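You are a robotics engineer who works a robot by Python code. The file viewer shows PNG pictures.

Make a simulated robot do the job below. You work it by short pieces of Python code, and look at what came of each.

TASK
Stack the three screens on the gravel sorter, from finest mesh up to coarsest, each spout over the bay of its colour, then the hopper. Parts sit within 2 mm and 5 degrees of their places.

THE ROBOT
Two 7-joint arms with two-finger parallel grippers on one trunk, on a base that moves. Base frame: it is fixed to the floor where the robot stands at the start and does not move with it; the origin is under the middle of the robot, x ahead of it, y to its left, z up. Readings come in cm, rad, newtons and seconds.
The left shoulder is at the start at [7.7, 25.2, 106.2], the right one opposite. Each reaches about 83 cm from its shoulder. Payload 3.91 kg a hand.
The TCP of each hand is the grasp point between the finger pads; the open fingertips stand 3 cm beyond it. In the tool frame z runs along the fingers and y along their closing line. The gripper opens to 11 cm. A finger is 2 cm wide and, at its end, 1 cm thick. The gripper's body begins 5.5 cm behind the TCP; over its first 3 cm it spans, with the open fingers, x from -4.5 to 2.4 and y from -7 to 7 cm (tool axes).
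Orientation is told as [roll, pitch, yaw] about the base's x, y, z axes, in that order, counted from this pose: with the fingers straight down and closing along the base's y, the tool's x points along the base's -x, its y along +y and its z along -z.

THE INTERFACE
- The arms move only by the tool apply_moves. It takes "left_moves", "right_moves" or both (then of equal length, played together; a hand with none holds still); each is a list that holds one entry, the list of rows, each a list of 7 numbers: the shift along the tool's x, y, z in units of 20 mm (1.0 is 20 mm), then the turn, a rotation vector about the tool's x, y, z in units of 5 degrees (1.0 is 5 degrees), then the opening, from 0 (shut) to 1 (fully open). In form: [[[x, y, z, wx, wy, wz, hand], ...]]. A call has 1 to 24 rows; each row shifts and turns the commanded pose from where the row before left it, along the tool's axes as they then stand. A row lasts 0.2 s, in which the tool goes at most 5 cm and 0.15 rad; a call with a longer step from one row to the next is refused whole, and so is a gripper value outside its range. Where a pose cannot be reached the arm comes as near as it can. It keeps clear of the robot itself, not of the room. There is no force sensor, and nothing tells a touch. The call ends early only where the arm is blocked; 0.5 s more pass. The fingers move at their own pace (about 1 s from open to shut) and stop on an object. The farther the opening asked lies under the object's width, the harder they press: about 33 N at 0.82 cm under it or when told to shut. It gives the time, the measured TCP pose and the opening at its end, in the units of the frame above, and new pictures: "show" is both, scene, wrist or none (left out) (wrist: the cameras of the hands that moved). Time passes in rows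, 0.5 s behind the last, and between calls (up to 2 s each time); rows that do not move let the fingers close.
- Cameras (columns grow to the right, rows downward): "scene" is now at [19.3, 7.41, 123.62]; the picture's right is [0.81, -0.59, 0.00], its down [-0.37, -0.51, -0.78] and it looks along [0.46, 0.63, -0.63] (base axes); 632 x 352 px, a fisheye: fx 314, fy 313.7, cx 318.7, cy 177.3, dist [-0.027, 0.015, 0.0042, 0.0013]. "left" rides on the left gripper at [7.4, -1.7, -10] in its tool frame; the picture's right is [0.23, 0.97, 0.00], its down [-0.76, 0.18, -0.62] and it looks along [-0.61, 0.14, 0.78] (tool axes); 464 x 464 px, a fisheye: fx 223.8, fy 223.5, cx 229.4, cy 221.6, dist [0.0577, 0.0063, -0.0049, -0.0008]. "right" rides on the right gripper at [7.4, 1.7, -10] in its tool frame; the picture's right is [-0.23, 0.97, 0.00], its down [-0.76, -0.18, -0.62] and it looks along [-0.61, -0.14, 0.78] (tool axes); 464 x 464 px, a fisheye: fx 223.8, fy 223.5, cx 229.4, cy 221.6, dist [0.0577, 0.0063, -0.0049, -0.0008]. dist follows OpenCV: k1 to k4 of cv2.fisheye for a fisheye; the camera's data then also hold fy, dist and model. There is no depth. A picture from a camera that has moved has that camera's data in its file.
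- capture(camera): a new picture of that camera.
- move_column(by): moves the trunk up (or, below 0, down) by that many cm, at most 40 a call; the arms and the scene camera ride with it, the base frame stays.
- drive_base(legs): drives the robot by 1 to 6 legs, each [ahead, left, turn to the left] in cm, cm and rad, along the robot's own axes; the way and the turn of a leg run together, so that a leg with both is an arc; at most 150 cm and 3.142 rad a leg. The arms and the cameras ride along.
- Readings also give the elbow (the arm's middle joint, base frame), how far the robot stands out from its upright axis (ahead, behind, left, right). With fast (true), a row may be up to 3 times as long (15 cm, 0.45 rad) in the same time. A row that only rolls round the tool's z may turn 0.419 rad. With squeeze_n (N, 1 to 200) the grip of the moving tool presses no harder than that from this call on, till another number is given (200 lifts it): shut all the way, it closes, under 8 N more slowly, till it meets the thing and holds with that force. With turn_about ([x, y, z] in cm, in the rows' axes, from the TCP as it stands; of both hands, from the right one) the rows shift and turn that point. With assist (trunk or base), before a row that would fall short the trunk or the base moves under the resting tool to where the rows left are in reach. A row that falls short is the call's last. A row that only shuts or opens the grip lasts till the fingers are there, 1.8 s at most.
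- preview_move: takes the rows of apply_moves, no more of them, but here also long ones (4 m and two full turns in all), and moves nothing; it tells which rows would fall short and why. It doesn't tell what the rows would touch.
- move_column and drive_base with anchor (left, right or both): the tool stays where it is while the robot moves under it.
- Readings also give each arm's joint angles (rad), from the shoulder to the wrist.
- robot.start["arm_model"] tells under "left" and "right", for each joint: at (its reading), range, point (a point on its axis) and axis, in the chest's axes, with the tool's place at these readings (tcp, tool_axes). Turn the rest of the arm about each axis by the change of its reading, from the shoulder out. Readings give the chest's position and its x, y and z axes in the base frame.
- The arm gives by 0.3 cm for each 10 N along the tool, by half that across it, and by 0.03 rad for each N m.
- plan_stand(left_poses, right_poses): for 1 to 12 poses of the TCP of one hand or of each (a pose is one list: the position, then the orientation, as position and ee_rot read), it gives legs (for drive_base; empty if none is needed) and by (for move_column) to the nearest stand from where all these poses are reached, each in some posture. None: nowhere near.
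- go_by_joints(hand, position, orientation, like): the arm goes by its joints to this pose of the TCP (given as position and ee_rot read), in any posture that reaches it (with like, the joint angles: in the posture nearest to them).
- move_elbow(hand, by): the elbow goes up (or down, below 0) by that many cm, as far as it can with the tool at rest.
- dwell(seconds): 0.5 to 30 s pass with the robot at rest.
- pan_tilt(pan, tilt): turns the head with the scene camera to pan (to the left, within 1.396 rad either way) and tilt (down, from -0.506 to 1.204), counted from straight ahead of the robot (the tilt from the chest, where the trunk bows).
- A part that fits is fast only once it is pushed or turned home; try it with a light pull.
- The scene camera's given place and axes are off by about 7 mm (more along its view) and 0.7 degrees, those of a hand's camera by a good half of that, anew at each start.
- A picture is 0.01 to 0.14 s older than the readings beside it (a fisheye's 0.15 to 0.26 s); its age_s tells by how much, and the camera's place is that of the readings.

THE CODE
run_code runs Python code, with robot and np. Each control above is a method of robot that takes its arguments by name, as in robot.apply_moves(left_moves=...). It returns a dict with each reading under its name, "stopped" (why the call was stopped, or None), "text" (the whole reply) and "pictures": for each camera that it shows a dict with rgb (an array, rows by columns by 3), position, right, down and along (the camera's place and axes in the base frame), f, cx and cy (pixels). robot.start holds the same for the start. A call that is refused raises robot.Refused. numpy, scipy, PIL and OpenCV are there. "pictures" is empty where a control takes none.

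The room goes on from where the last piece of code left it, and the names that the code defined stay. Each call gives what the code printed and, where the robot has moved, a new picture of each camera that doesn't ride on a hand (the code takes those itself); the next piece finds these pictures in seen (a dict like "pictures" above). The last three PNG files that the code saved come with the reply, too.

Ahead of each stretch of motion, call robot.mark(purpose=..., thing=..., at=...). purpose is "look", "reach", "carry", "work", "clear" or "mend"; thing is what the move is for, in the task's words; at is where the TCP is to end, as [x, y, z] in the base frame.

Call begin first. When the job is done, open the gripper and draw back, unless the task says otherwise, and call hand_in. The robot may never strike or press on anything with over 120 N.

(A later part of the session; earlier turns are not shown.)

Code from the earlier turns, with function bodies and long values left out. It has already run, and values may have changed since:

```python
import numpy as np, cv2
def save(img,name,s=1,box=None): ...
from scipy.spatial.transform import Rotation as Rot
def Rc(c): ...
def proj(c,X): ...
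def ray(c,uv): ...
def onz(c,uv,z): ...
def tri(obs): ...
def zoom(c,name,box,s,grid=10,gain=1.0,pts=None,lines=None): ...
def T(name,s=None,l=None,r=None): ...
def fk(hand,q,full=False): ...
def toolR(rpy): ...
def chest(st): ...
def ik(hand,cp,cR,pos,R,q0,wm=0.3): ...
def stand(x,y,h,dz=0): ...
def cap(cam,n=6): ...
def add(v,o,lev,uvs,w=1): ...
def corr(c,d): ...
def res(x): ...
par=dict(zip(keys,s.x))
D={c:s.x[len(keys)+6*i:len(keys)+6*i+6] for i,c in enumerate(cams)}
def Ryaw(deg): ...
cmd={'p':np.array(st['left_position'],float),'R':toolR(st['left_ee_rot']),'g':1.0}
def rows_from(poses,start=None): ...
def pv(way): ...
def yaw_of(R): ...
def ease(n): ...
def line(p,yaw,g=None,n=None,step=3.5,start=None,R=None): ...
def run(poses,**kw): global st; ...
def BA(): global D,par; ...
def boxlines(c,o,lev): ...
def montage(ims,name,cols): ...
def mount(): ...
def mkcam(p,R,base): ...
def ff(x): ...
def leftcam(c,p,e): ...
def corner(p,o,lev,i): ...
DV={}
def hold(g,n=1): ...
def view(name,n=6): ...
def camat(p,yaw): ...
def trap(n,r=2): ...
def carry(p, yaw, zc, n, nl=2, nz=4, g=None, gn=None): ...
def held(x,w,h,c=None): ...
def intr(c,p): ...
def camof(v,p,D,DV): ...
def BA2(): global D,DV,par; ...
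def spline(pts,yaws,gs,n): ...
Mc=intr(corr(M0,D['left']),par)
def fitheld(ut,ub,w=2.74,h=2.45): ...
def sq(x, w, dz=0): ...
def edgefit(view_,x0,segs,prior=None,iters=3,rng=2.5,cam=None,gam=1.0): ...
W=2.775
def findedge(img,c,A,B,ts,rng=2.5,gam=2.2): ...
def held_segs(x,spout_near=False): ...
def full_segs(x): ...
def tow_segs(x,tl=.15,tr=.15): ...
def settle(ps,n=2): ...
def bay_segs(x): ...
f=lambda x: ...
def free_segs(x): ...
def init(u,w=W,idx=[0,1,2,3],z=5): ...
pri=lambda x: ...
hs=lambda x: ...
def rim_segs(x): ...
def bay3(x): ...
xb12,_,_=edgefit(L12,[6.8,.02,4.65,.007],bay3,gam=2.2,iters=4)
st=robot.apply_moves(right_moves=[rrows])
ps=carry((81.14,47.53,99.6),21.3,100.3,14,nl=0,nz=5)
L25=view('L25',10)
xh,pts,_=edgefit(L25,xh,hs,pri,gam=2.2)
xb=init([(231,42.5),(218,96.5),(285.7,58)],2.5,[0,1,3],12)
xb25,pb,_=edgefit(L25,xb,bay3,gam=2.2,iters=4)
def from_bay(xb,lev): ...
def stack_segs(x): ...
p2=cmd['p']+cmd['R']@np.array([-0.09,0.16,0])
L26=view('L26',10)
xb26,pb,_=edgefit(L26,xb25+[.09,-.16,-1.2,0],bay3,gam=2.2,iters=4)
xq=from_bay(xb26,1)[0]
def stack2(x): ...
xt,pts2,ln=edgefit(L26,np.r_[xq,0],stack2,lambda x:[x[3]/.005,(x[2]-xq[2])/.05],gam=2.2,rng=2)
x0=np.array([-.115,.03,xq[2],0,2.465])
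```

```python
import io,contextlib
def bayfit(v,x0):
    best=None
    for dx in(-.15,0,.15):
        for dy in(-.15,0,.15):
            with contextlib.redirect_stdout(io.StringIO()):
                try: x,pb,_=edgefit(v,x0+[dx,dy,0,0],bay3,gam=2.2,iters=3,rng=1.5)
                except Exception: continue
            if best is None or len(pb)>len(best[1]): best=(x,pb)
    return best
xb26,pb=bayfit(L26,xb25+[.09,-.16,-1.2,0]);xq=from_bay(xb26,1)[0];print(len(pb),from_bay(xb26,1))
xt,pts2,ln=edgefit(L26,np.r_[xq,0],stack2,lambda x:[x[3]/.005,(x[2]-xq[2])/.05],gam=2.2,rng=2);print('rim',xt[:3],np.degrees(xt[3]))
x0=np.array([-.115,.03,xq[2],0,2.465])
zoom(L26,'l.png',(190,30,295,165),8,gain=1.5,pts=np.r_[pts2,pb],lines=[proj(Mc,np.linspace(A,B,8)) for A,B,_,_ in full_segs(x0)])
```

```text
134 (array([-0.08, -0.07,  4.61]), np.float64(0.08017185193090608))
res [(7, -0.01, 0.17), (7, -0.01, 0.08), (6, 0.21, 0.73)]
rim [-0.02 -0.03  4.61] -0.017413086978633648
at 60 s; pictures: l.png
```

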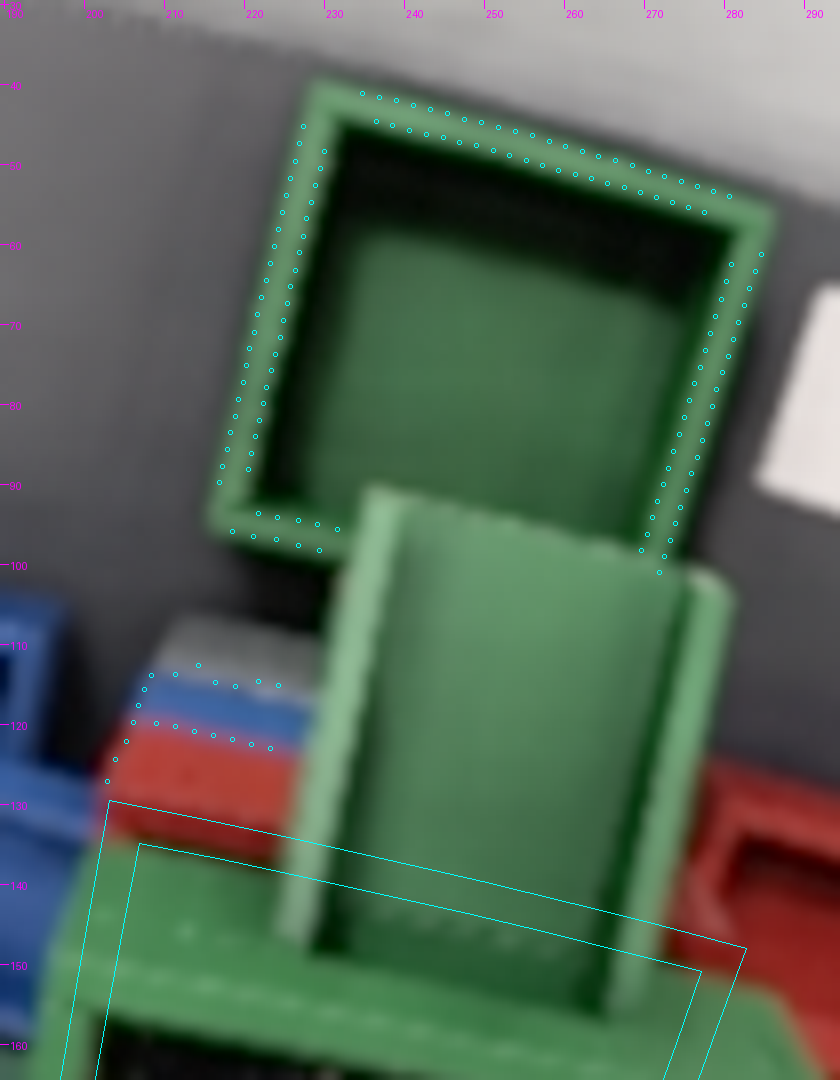

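```python
p2=cmd['p']+cmd['R']@np.array([0.05,-0.06,0])
run(settle([(np.r_[p2[:2],z],cmd['R'],0.0) for z in (98.15,97.8,97.45,97.15,96.88)]))
L27=view('L27',10);sc15=cap('scene',3)
xh2,pts,_=edgefit(L27,xh,hs,pri,gam=2.2);print(xh2[:3],np.degrees(xh2[3:6]),xh2[6:])
xb27,pb=bayfit(L27,xb26+[-.05,.06,-1.2,0]);print(len(pb),from_bay(xb27,1))
zoom(L27,'r.png',(175,85,310,250),7,gain=1.5)
zoom(sc15,'a.png',(310,70,400,160),11,gain=1.4)
```

```text
t 61.0 stopped None pos [81.15, 47.61, 97.15] err [ 0.01 -0.03  0.27] rot [-0.06  0.11 21.31] w 5.51 q [-0.763, 2.299, 1.421, 0.827, 1.669, -1.707, 0.353] chest [25.46, -4.09, 107.4]
res [(4, -0.02, 0.04), (6, 0.13, 0.23), (5, 0.13, 0.18), (5, 0.06, 0.16), (6, 0.11, 0.15), (8, 0.1, 0.13), (38, -0.0, 0.08), None, (7, 0.01, 0.11), (5, 0.02, 0.23), (37, 0.01, 0.09)]
[-0.12  0.04  0.91] [-0.05 -0.05  0.06] [2.63 2.49]
141 (array([-0.11,  0.07,  3.32]), np.float64(-0.043131189376852785))
at 61 s; pictures: scene, r.png, a.png
```

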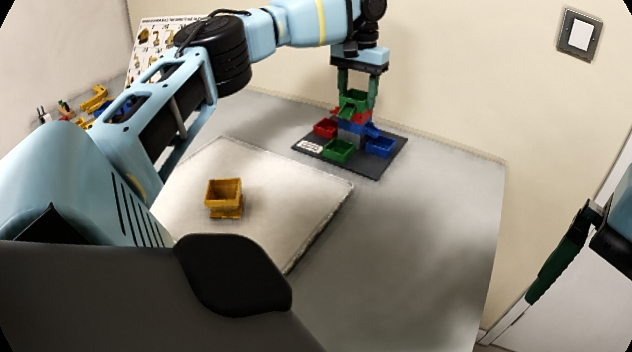

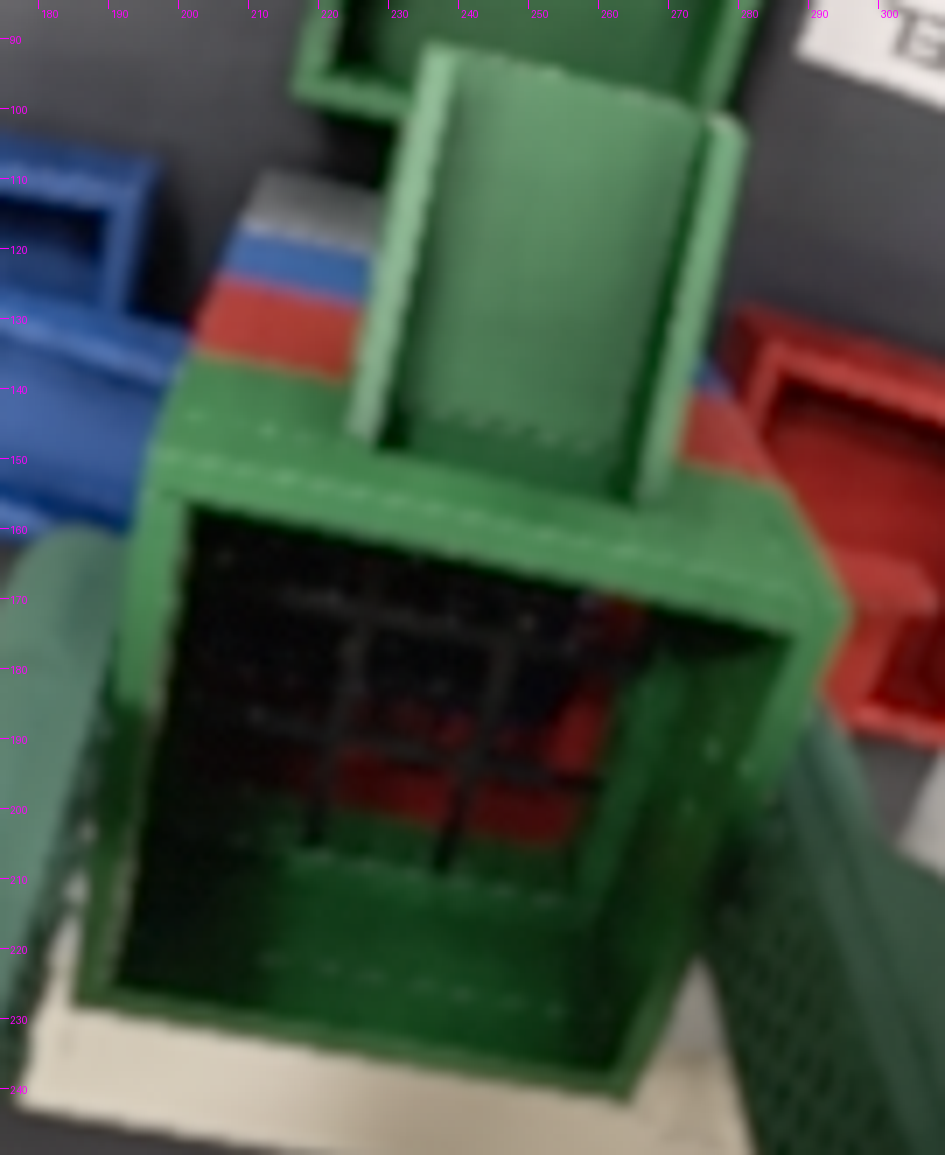

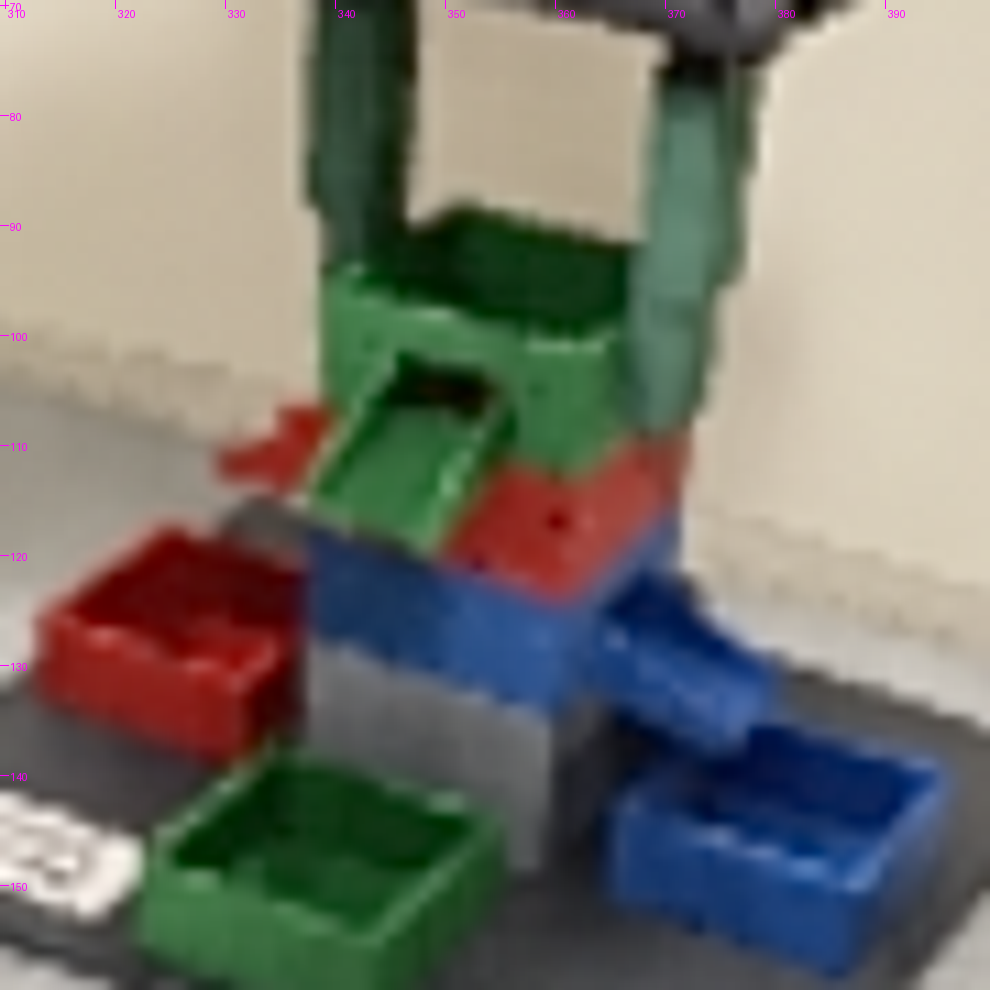

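```python
robot.mark(purpose='clear',thing='green screen seated on the red screen',at=[81.15,47.65,101.5])
pz=np.r_[p2[:2],97.1]
run([(pz,cmd['R'],0.0),(pz,cmd['R'],0.72)])
robot.mark(purpose='reach',thing='hopper',at=[48.5,44.05,89.8])
ps=carry((48.5,44.05,94.2),59.5,101.3,15,nl=3,nz=4,g=0.75)
print(np.abs(np.array(rows_from(ps))).max(0))
run(settle(ps));print(st['left_elbow'])
L28=view('L28');c=camof('L28',par,D,DV);sc16=cap('scene',3)
zoom(L28,'l.png',(170,90,310,230),8,gain=1.4)
zoom(sc16,'a.png',(300,75,410,170),10,gain=1.4)
```

```text
t 61.7 stopped None pos [81.14, 47.6, 97.13] err [-0.   -0.04  0.03] rot [-0.06  0.11 21.31] w 7.89 q [-0.763, 2.297, 1.421, 0.833, 1.669, -1.707, 0.354] chest [25.48, -4.08, 107.39]
[1.43 1.11 0.95 0.   0.   0.69 0.75]
t 65.2 stopped None pos [48.64, 43.94, 94.35] err [ 0.14 -0.11  0.15] rot [ 0.    0.   59.64] w 8.22 q [-0.565, 1.274, 1.454, 2.29, 1.681, -1.888, 1.489] chest [25.48, -4.1, 107.74]
[21.04, 53.78, 103.47]
at 65 s; pictures: scene, l.png, a.png
```

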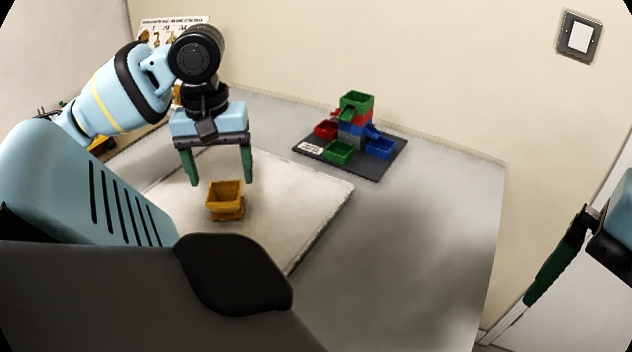

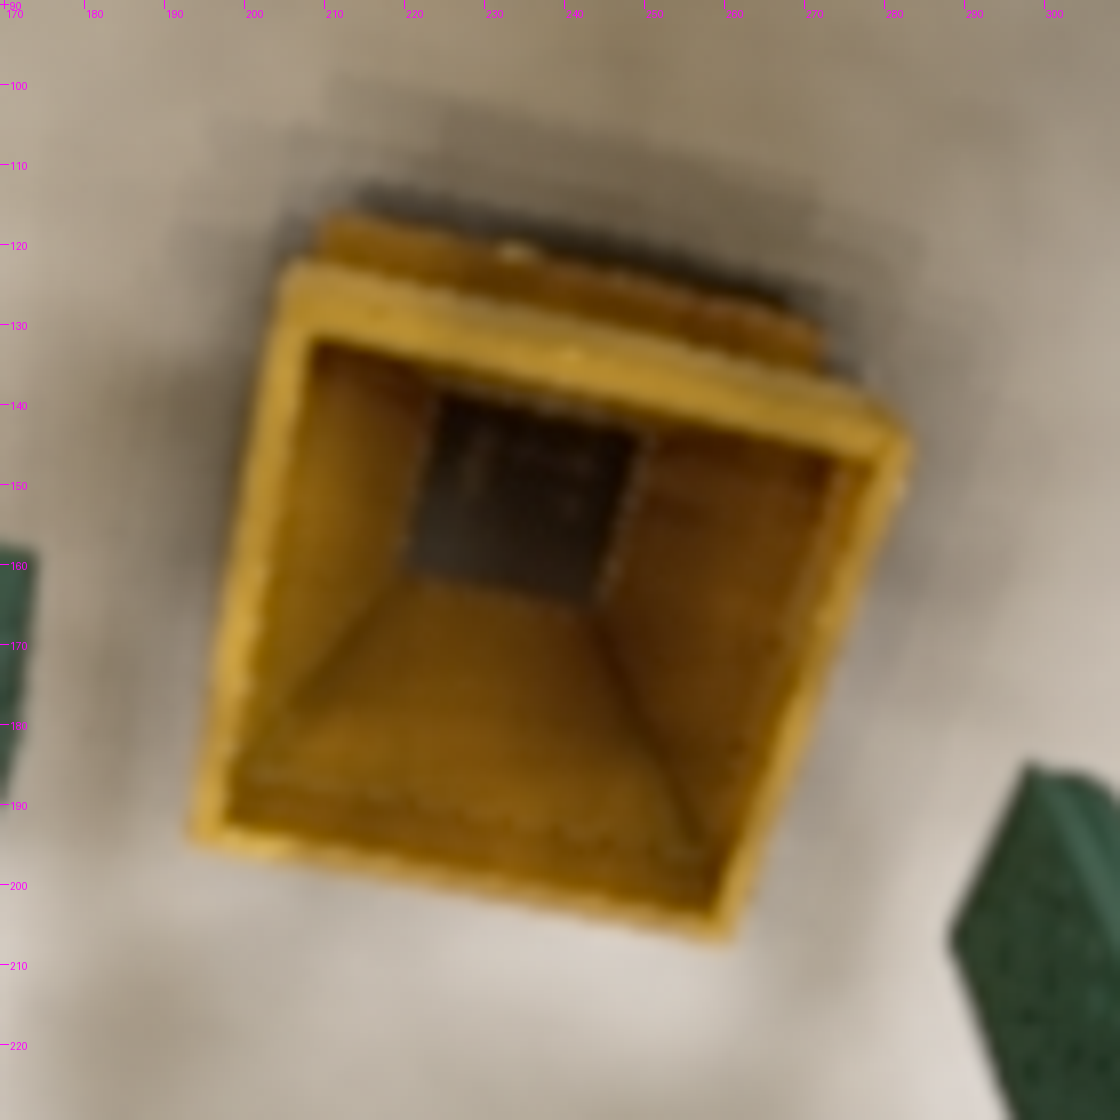

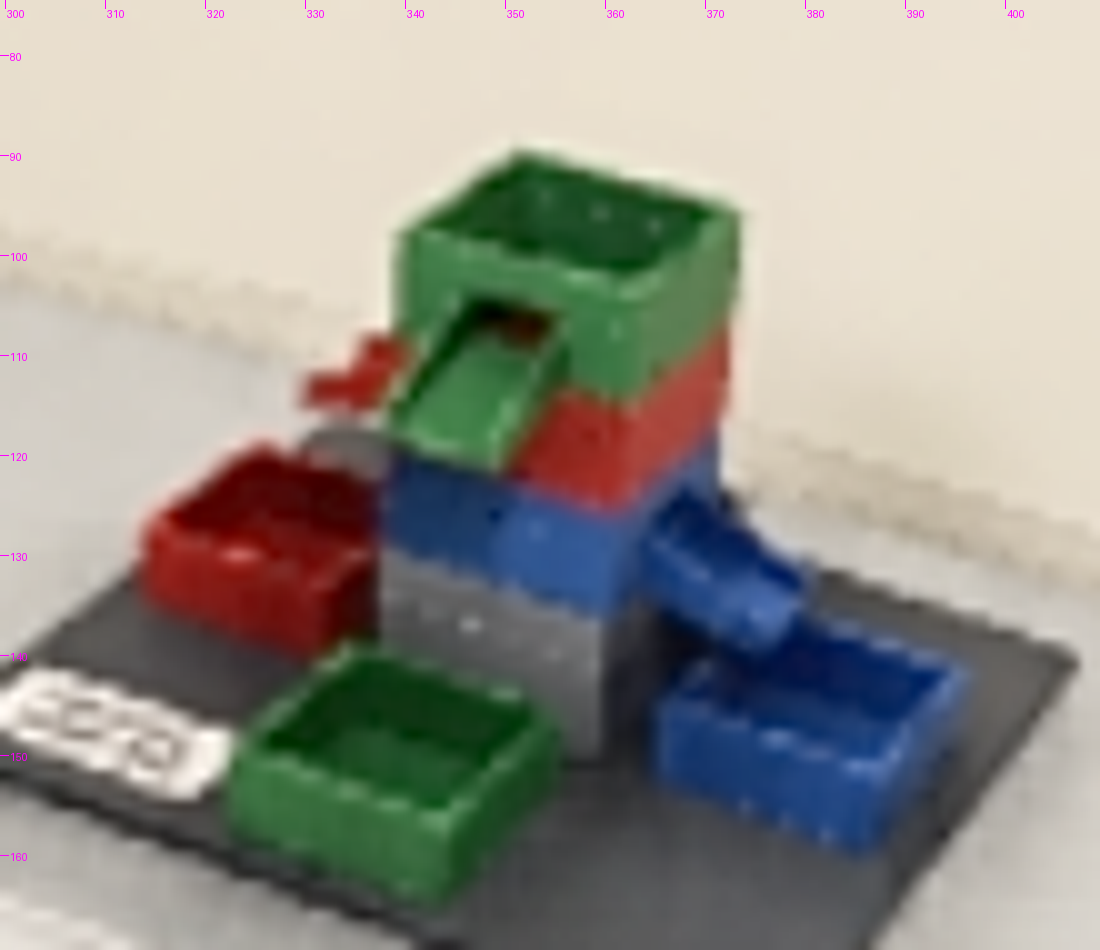

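```python
WY=2.9
def hop_segs(x,free=True):
    T_=sq(x[:6],WY);I=sq(x[:6],x[7]);F=sq(x[:6],W,x[6])
    s=[(T_[1],T_[2],.05,.95),(I[0],I[3],.08,.92),(I[1],I[2],.08,.92),(F[0],F[3],.05,.95),(F[0],F[1],.015,.07),(F[3],F[2],.015,.07),(I[3],I[2],.08,.92)]
    if free: s+=[(T_[0],T_[1],.04,.96),(T_[3],T_[2],.04,.96)]
    else: s+=[(T_[0],T_[1],.02,.14),(T_[0],T_[1],.85,.97),(T_[3],T_[2],.03,.2),(T_[3],T_[2],.83,.97)]
    return s
xi=init([(203.5,126),(192.7,195.5),(260.7,208),(284,143.5)],WY);print(xi)
xy,pts,_=edgefit(L28,np.r_[xi,0,0,4.0,2.62],hop_segs,lambda x:np.r_[x[4:6]/.004,(x[6]-4)/.2],gam=2.2,rng=2);print(xy[:3],np.degrees(xy[3:6]),xy[6:])
zoom(L28,'l.png',(170,90,310,230),7,gain=1.4,pts=pts)
```

```text
[-0.14  0.13  5.3  -0.01]
res [(31, -0.11, 0.13), (30, 0.04, 0.08), (11, 0.08, 0.16), (28, 0.07, 0.28), (2, -0.57, 0.35), (2, 0.45, 0.1), (25, -0.03, 0.17), (32, 0.1, 0.22), (31, -0.07, 0.19)]
[-0.16  0.18  5.34] [-0.1   0.35 -0.41] [4.04 2.6 ]
at 65 s; pictures: l.png
```

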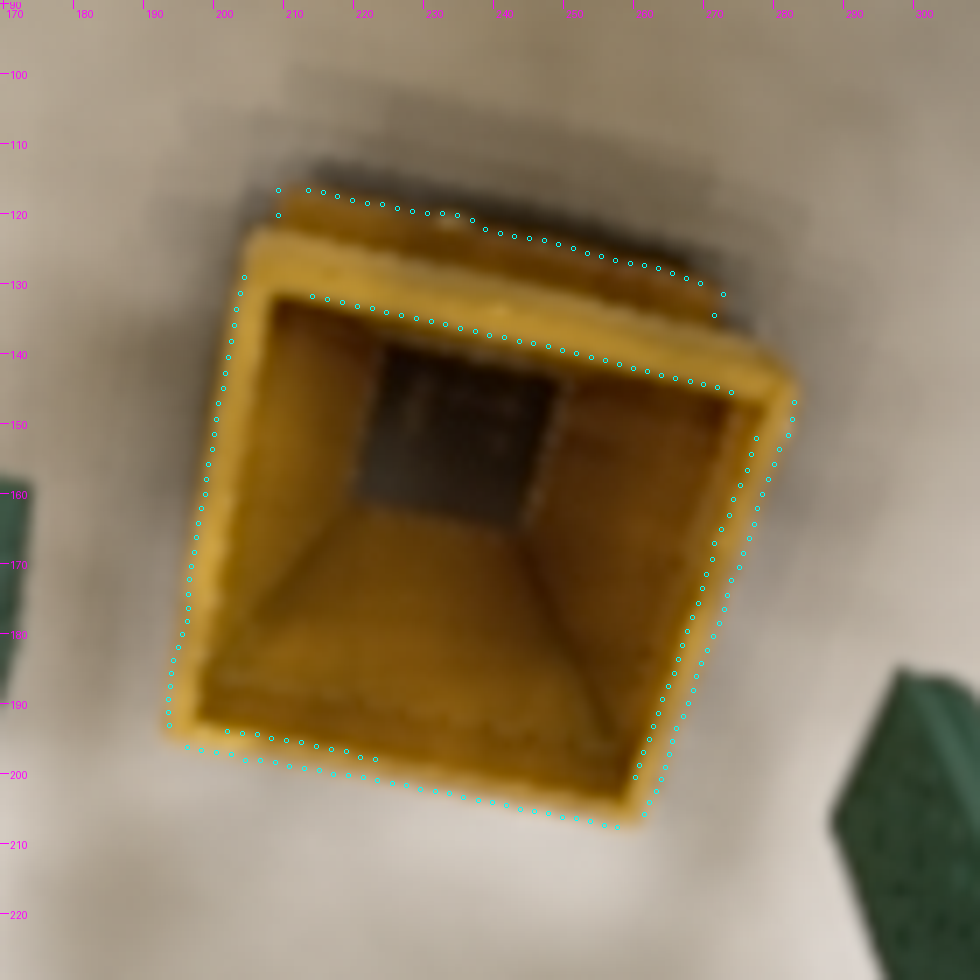

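```python
tgt=cmd['p']+cmd['R']@np.array([-0.12,0.15,4.8]);print(tgt)
ps=line(tgt,cmd['yaw']+0.3,0.67,n=4);R_=ps[-1][1]
ps+=[(tgt,R_,0.67),(tgt,R_,0.0),(tgt,R_,0.0)]
r=run(ps)
if not r['stopped'] and 5.5<r['left_grip_width']<6.1:
    robot.mark(purpose='carry',thing='hopper onto the green screen',at=[81.2,47.6,100.8])
    run([(tgt+[0,0,z],R_,0.0) for z in (0.4,1.3,2.8,4.4,5.6)])
L29=view('L29')
hh=lambda x:hop_segs(x,False)
prh=lambda x:np.r_[x[4:6]/.006,(x[6]-4.04)/.1]
zoom(L29,'l.png',(160,95,320,265),6,gain=1.4)
```

```text
[48.43 44.23 89.4 ]
t 67.4 stopped None pos [48.41, 44.23, 89.56] err [-0.02  0.    0.16] rot [ 0.11  0.11 59.64] w 5.73 q [-0.682, 1.236, 1.4, 2.311, 1.585, -1.745, 1.457] chest [25.47, -3.99, 107.37]
t 68.8 stopped None pos [48.57, 44.06, 95.1] err [ 0.14 -0.17  0.1 ] rot [ 0.11  0.11 59.64] w 5.73 q [-0.597, 1.285, 1.52, 2.276, 1.712, -1.909, 1.489] chest [25.48, -4.0, 107.37]
at 69 s; pictures: scene, l.png
```

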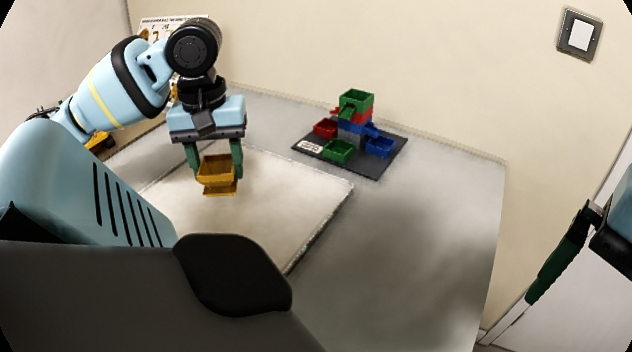

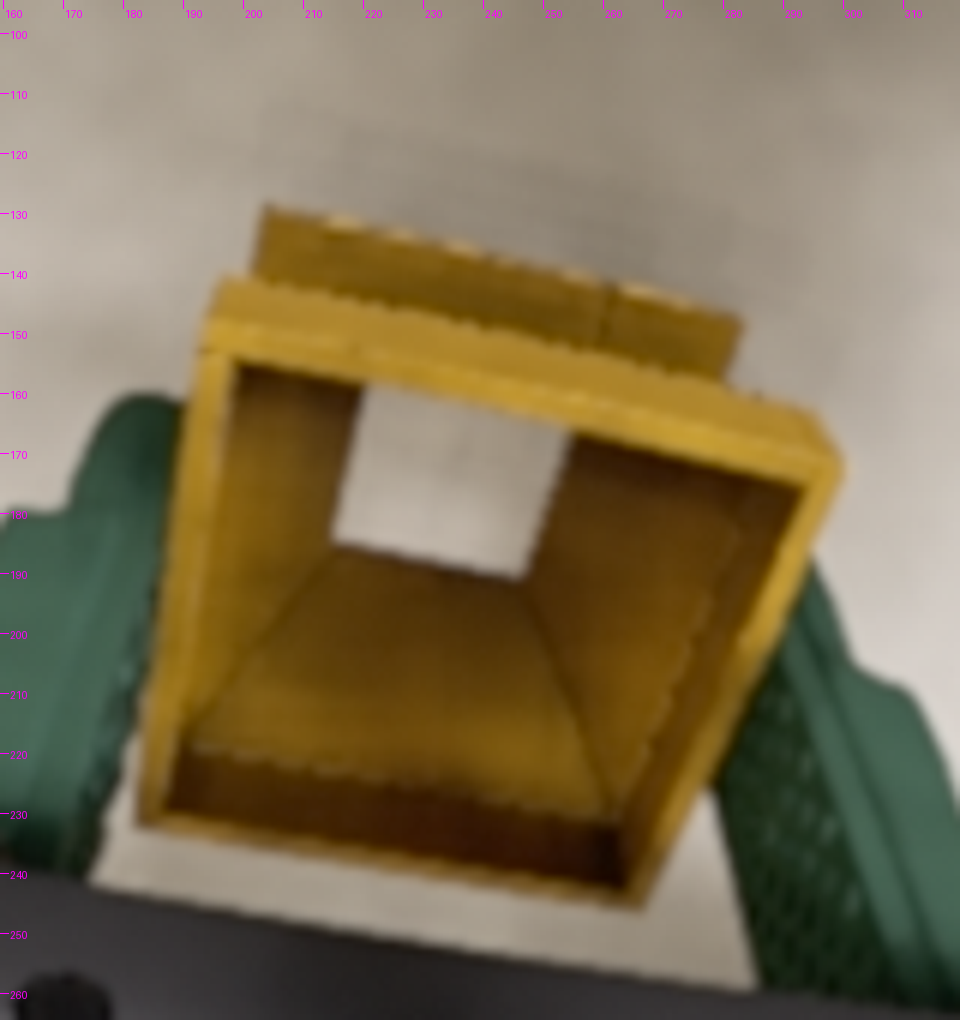

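```python
WY=2.88
xi=init([(193,147),(182,232.3),(266.5,246.3),(300.5,171)],WY,z=.5);print(xi)
xh,pts,_=edgefit(L29,np.r_[xi,0,0,4.04,2.6],hh,prh,gam=2.2,rng=2);print(xh[:3],np.degrees(xh[3:6]),xh[6:])
fl=sq(xh[:6],W,xh[6]).mean(0);print('flange',fl)
cen=np.r_[p2[:2],0]+Ryaw(21.3)@np.array([-.12,.04,0]);tp=cen-Ryaw(21.3)@np.r_[fl[:2],0];tp[2]=96.26+fl[2]+2.2;print(cen,tp)
assert np.abs(fl[:2]).max()<.5 and 4<fl[2]<5
ps=carry(tp,21.3,103.4,15,nl=0,nz=6)
print(np.abs(np.array(rows_from(ps))).max(0))
pr=robot.preview_move(left_moves=[rows_from(ps)]);print(pr['text']);assert 'every row is in reach' in pr['text']
run(settle(ps));print(st['left_elbow'])
L30=view('L30',10);sc17=cap('scene',3)
xh,pts,_=edgefit(L30,xh,hh,prh,gam=2.2,rng=2);print(xh[:3],np.degrees(xh[3:6]),xh[6:]);fl=sq(xh[:6],W,xh[6]).mean(0);print('flange',fl)
zoom(L30,'r.png',(130,20,350,270),5,gain=1.4,pts=pts)
```

```text
[-0.03  0.02  0.6  -0.  ]
res [(39, 0.01, 0.12), (41, -0.04, 0.28), (1, -0.08, 0.0), (37, 0.15, 0.68), (2, 0.05, 0.05), (2, -0.11, 0.15), (28, -0.05, 0.26), (6, -0.04, 0.42), (2, 0.16, 0.05), (7, 0.08, 0.24), (4, -0.02, 0.11)]
[0.   0.02 0.48] [0.1  0.15 0.13] [3.72 2.6 ]
flange [0.01 0.01 4.2 ]
[81.24 47.72  0.  ] [ 81.25  47.71 102.66]
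[1.11 0.93 0.84 0.   0.   0.55 0.  ]
every row is in reach
t 72.3 stopped None pos [81.28, 47.76, 102.78] err [0.03 0.05 0.12] rot [-0.11  0.06 21.54] w 5.73 q [-0.682, 2.368, 1.421, 0.696, 1.66, -1.801, 0.291] chest [25.4, -3.91, 107.64]
[51.97, 42.14, 114.4]
res [(39, -0.04, 0.1), (41, 0.01, 0.08), (5, 0.03, 0.12), (37, 0.01, 0.14), (2, -0.03, 0.05), (2, 0.68, 0.35), (30, 0.01, 0.6), (6, 0.11, 0.12), (4, 0.04, 0.13), (7, -0.07, 0.26), (4, -0.4, 0.08)]
[0.01 0.04 0.48] [ 0.11  0.09 -0.07] [4.   2.58]
flange [0.01 0.03 4.48]
at 72 s; pictures: scene, r.png
```

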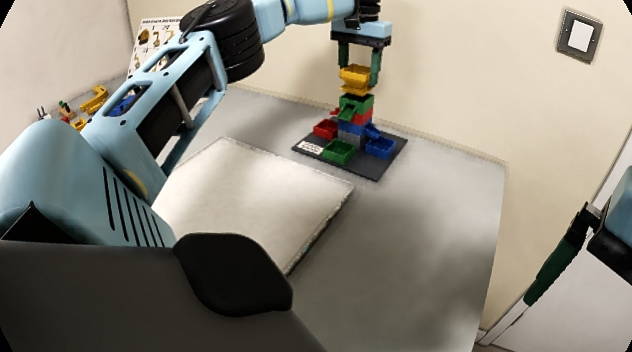

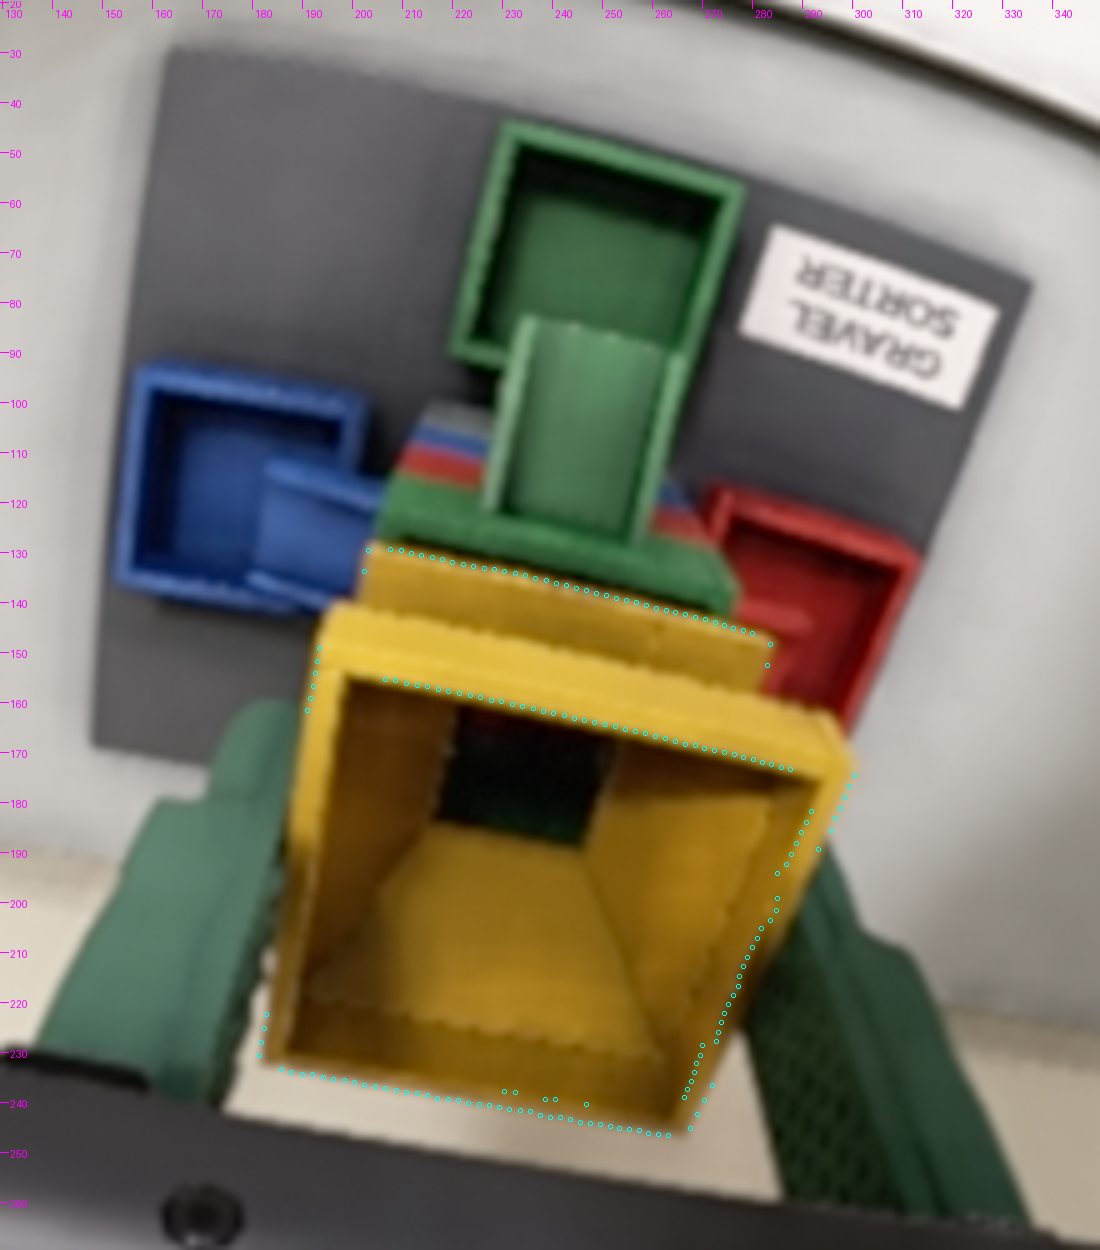

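```python
def bay3b(x):
    T_=sq(x[:4],2.5);I=sq(x[:4],2.238);return [(Q[0],Q[1],.1,.9) for Q in(T_,I)]+[(Q[0],Q[3],.1,.9) for Q in(T_,I)]+[(Q[3],Q[2],.1,.65) for Q in(T_,I)]+[(Q[1],Q[2],.05,.2) for Q in(T_,I)]
bay3_old=bay3;bay3=bay3b
xb=init([(230.5,43),(219.3,90.5),(278.7,56.5)],2.5,[0,1,3],15)
xb30,pb=bayfit(L30,xb);xq=from_bay(xb30,2)[0];print(len(pb),from_bay(xb30,2))
def stack3(x):
    T_=sq(x[:4],W);B1=sq(x[:4],W,2.58);B2=sq(x[:4],W,5.16)
    return [(T_[0],B2[0],.05,.9),(T_[3],B1[3],.05,.9),(B1[0],B1[3],.04,.22),(B1[0],B1[3],.82,.96),(B2[0],B2[3],.04,.22),(T_[3],T_[2],.01,.07)]
zexp=st['left_position'][2]-96.26;print('z expected',zexp)
xt,pts2,ln=edgefit(L30,np.r_[xq[:2],zexp-.05,0],stack3,lambda x:[x[3]/.005,(x[2]-zexp+.05)/.08],gam=2.2,rng=2);print('rim',xt[:3],np.degrees(xt[3]))
x0=np.array([fl[0],fl[1],xt[2],0,2.465])
zoom(L30,'l.png',(190,35,295,160),9,gain=1.4,pts=np.r_[pts2,pb],lines=[proj(Mc,np.linspace(A,B,8)) for A,B,_,_ in full_segs(x0)][:4])
zoom(sc17,'a.png',(315,50,400,140),11,gain=1.3)
```

```text
101 (array([0.01, 0.05, 6.17]), np.float64(0.08728640280991047))
z expected 6.519999999999996
res [(5, -0.13, 0.37), (4, 0.24, 0.62), (5, 0.09, 0.1), (4, -0.09, 0.05), (5, 0.01, 0.11), (2, -0.15, 0.2)]
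rim [ 0.01 -0.02  6.54] 0.4140316447295119
at 72 s; pictures: l.png, a.png
```

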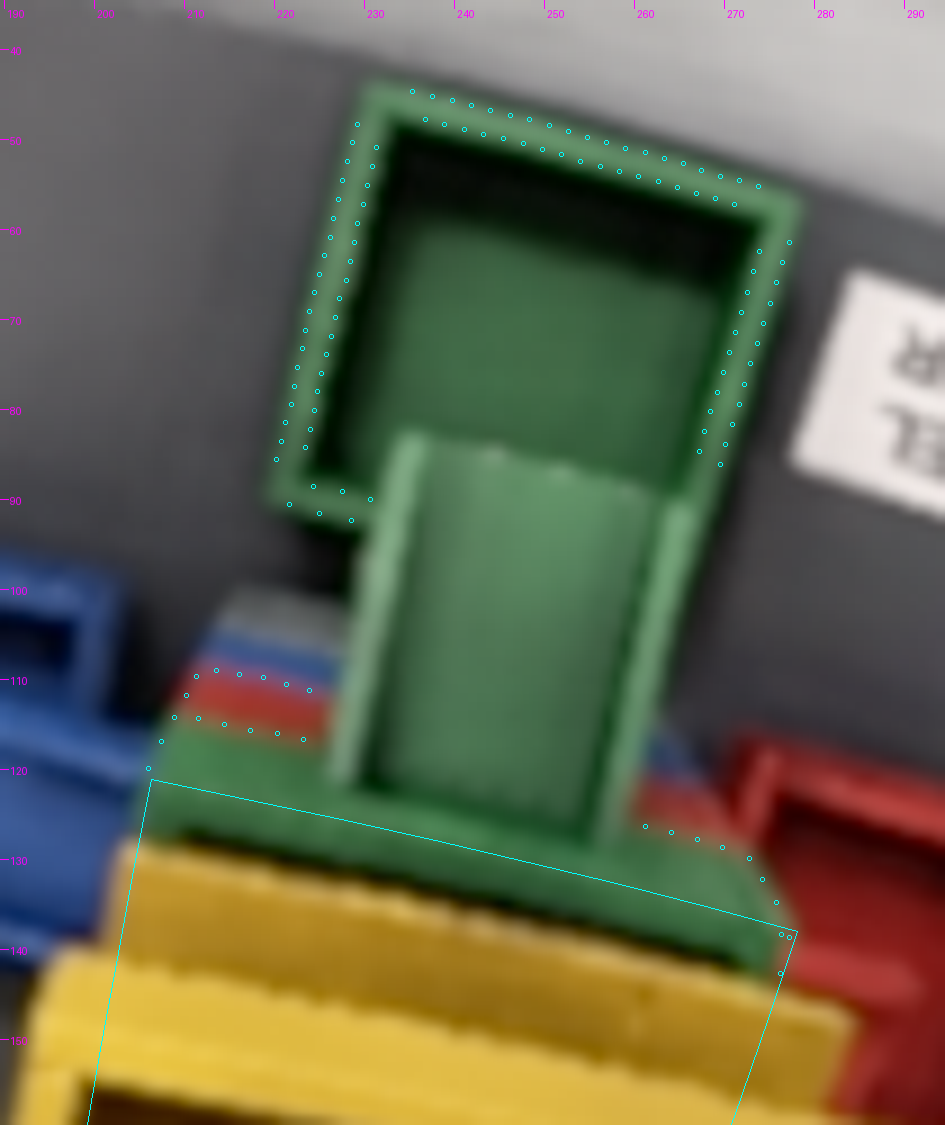

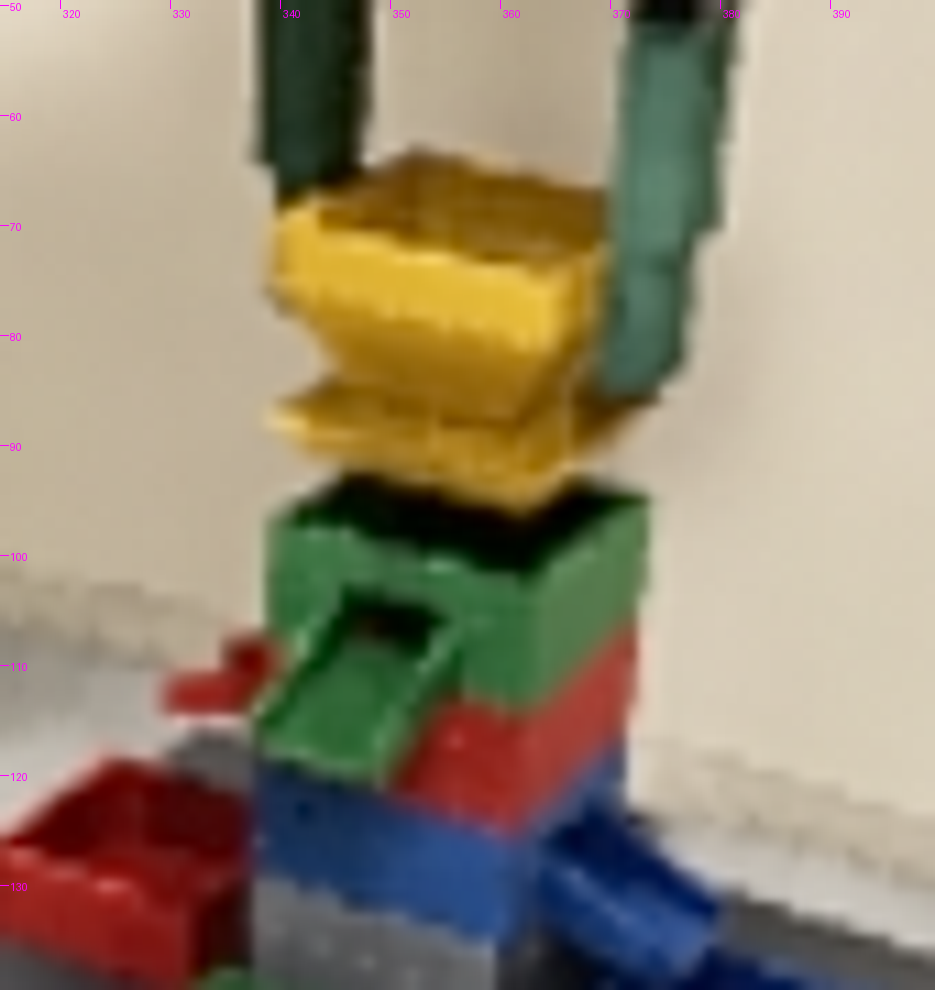

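```python
p3=cmd['p']+cmd['R']@np.array([0,-0.03,0])
run(settle([(np.r_[p3[:2],z],cmd['R'],0.0) for z in (102.25,101.7,101.25,100.9,100.6,100.35)]))
L31=view('L31',10);sc18=cap('scene',3)
xh2,pts,_=edgefit(L31,xh,hh,prh,gam=2.2,rng=2);print(xh2[:3],np.degrees(xh2[3:6]),xh2[6:])
xt2,pts2,ln=edgefit(L31,np.r_[0,0,st['left_position'][2]-96.26,0],stack3,lambda x:[x[3]/.005],gam=2.2,rng=2);print('rim',xt2[:3],np.degrees(xt2[3]))
zoom(L31,'l.png',(175,80,310,190),9,gain=1.4)
zoom(sc18,'a.png',(315,60,400,150),11,gain=1.3)
```

```text
t 74.0 stopped None pos [81.23, 47.65, 100.84] err [-0.03 -0.04  0.49] rot [ 0.   -0.06 21.54] w 5.73 q [-0.712, 2.342, 1.415, 0.749, 1.667, -1.763, 0.318] chest [25.37, -3.96, 107.64]
res [(39, -0.03, 0.1), (41, 0.01, 0.09), (1, -0.1, 0.0), (36, 0.02, 0.13), (2, -0.06, 0.15), (1, 1.3, 0.0), (30, -0.07, 0.49), (6, 0.13, 0.14), (4, 0.02, 0.13), (8, -0.04, 0.13), (4, -0.13, 0.08)]
[-0.02  0.03  0.52] [ 0.1   0.11 -0.18] [4.13 2.6 ]
res [(7, -0.05, 0.35), (4, 0.35, 0.16), (6, -0.01, 0.29), (4, 0.12, 0.16), (5, 0.09, 0.0), (2, 0.43, 0.25)]
rim [0.01 0.04 4.55] 0.7541116638634769
at 74 s; pictures: scene, l.png, a.png
```

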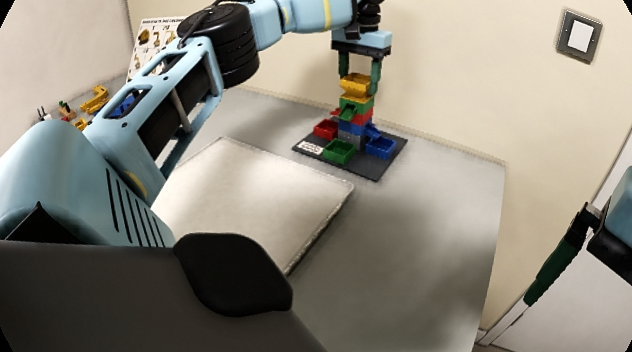

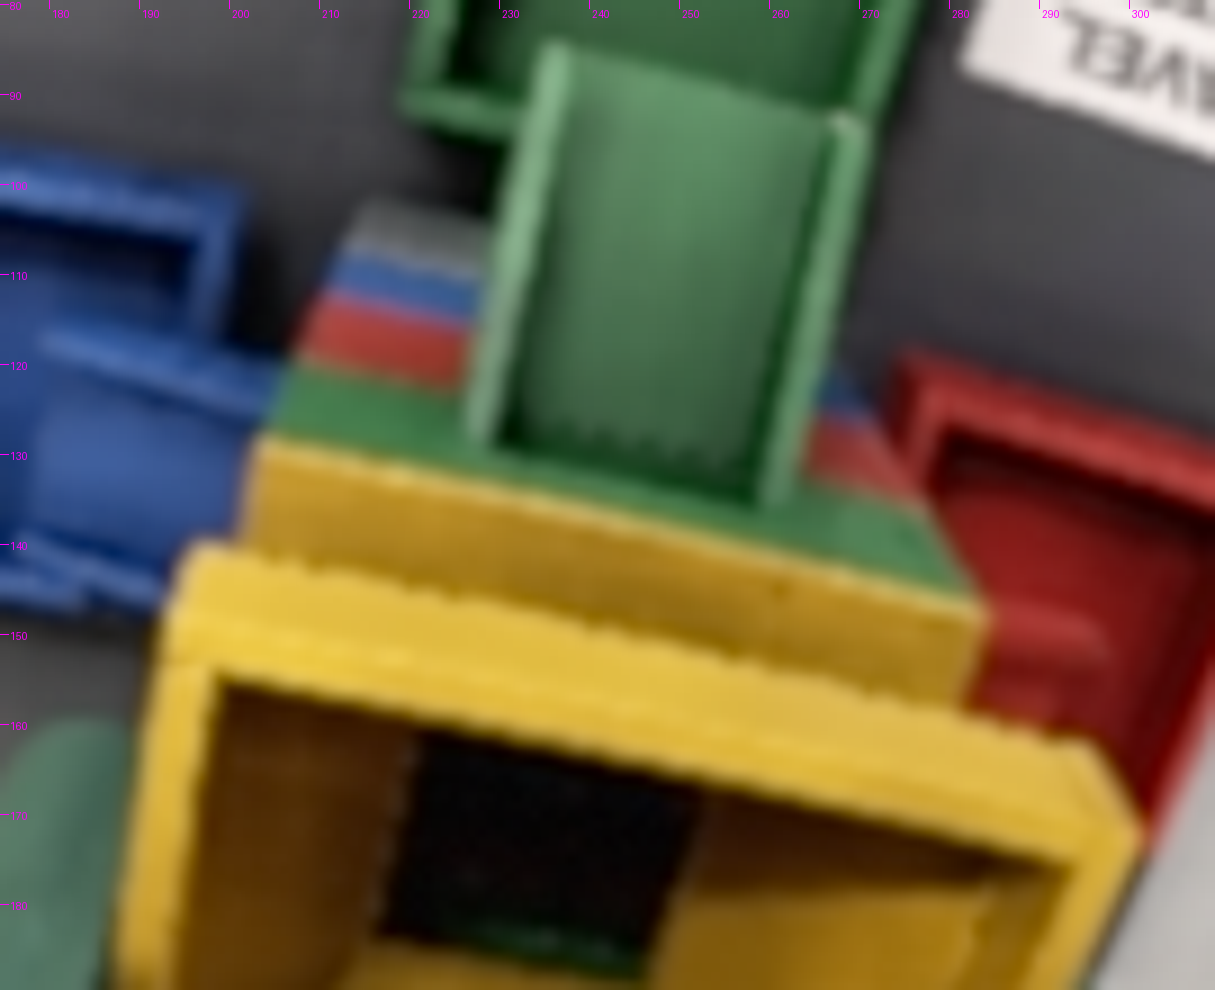

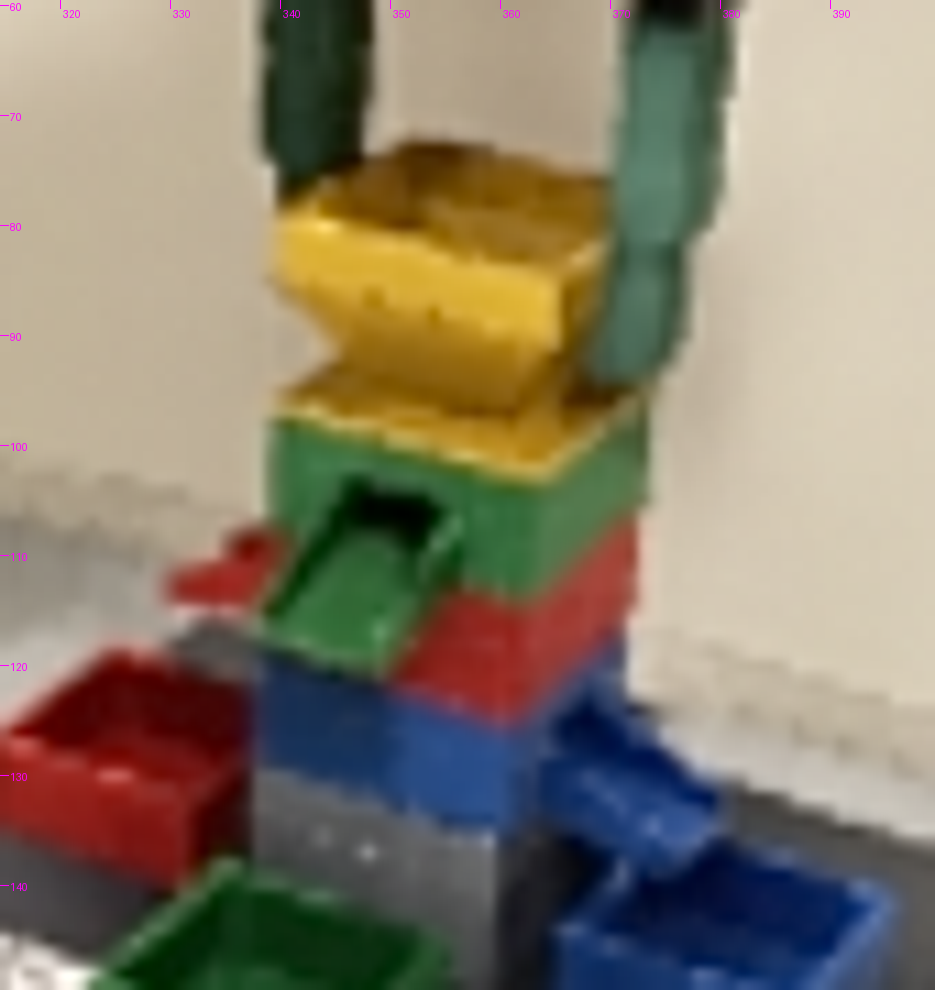

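```python
robot.mark(purpose='clear',thing='hopper seated on the stack',at=[66,41.8,107])
pz=np.r_[p3[:2],100.72]
run([(pz,cmd['R'],0.0),(pz,cmd['R'],0.8)])
ps=carry((66,41.8,107),21.3,106.0,10,nl=2,nz=4,g=1.0)
pr=robot.preview_move(left_moves=[rows_from(ps)]);print(pr['text']);assert 'every row is in reach' in pr['text']
run(settle(ps))
L32=view('L32',10);sc19=cap('scene',4);R3=cap('right',6)
zoom(L32,'l.png',(140,120,340,270),6,gain=1.3)
zoom(sc19,'a.png',(285,60,415,190),8,gain=1.3)
zoom(R3,'r.png',(385,150,464,270),8,gain=1.4)
```

```text
t 74.7 stopped None pos [81.33, 47.67, 100.81] err [ 0.07 -0.02  0.09] rot [ 0.   -0.06 21.54] w 8.82 q [-0.71, 2.339, 1.415, 0.757, 1.667, -1.761, 0.323] chest [25.4, -3.93, 107.63]
every row is in reach
t 77.2 stopped None pos [66.06, 41.86, 107.1] err [0.06 0.06 0.1 ] rot [ 0.23  0.34 21.43] w 10.82 q [-0.291, 1.939, 1.236, 1.63, 1.847, -1.901, 0.803] chest [25.42, -3.96, 107.68]
at 77 s; pictures: scene, l.png, a.png, r.png
```

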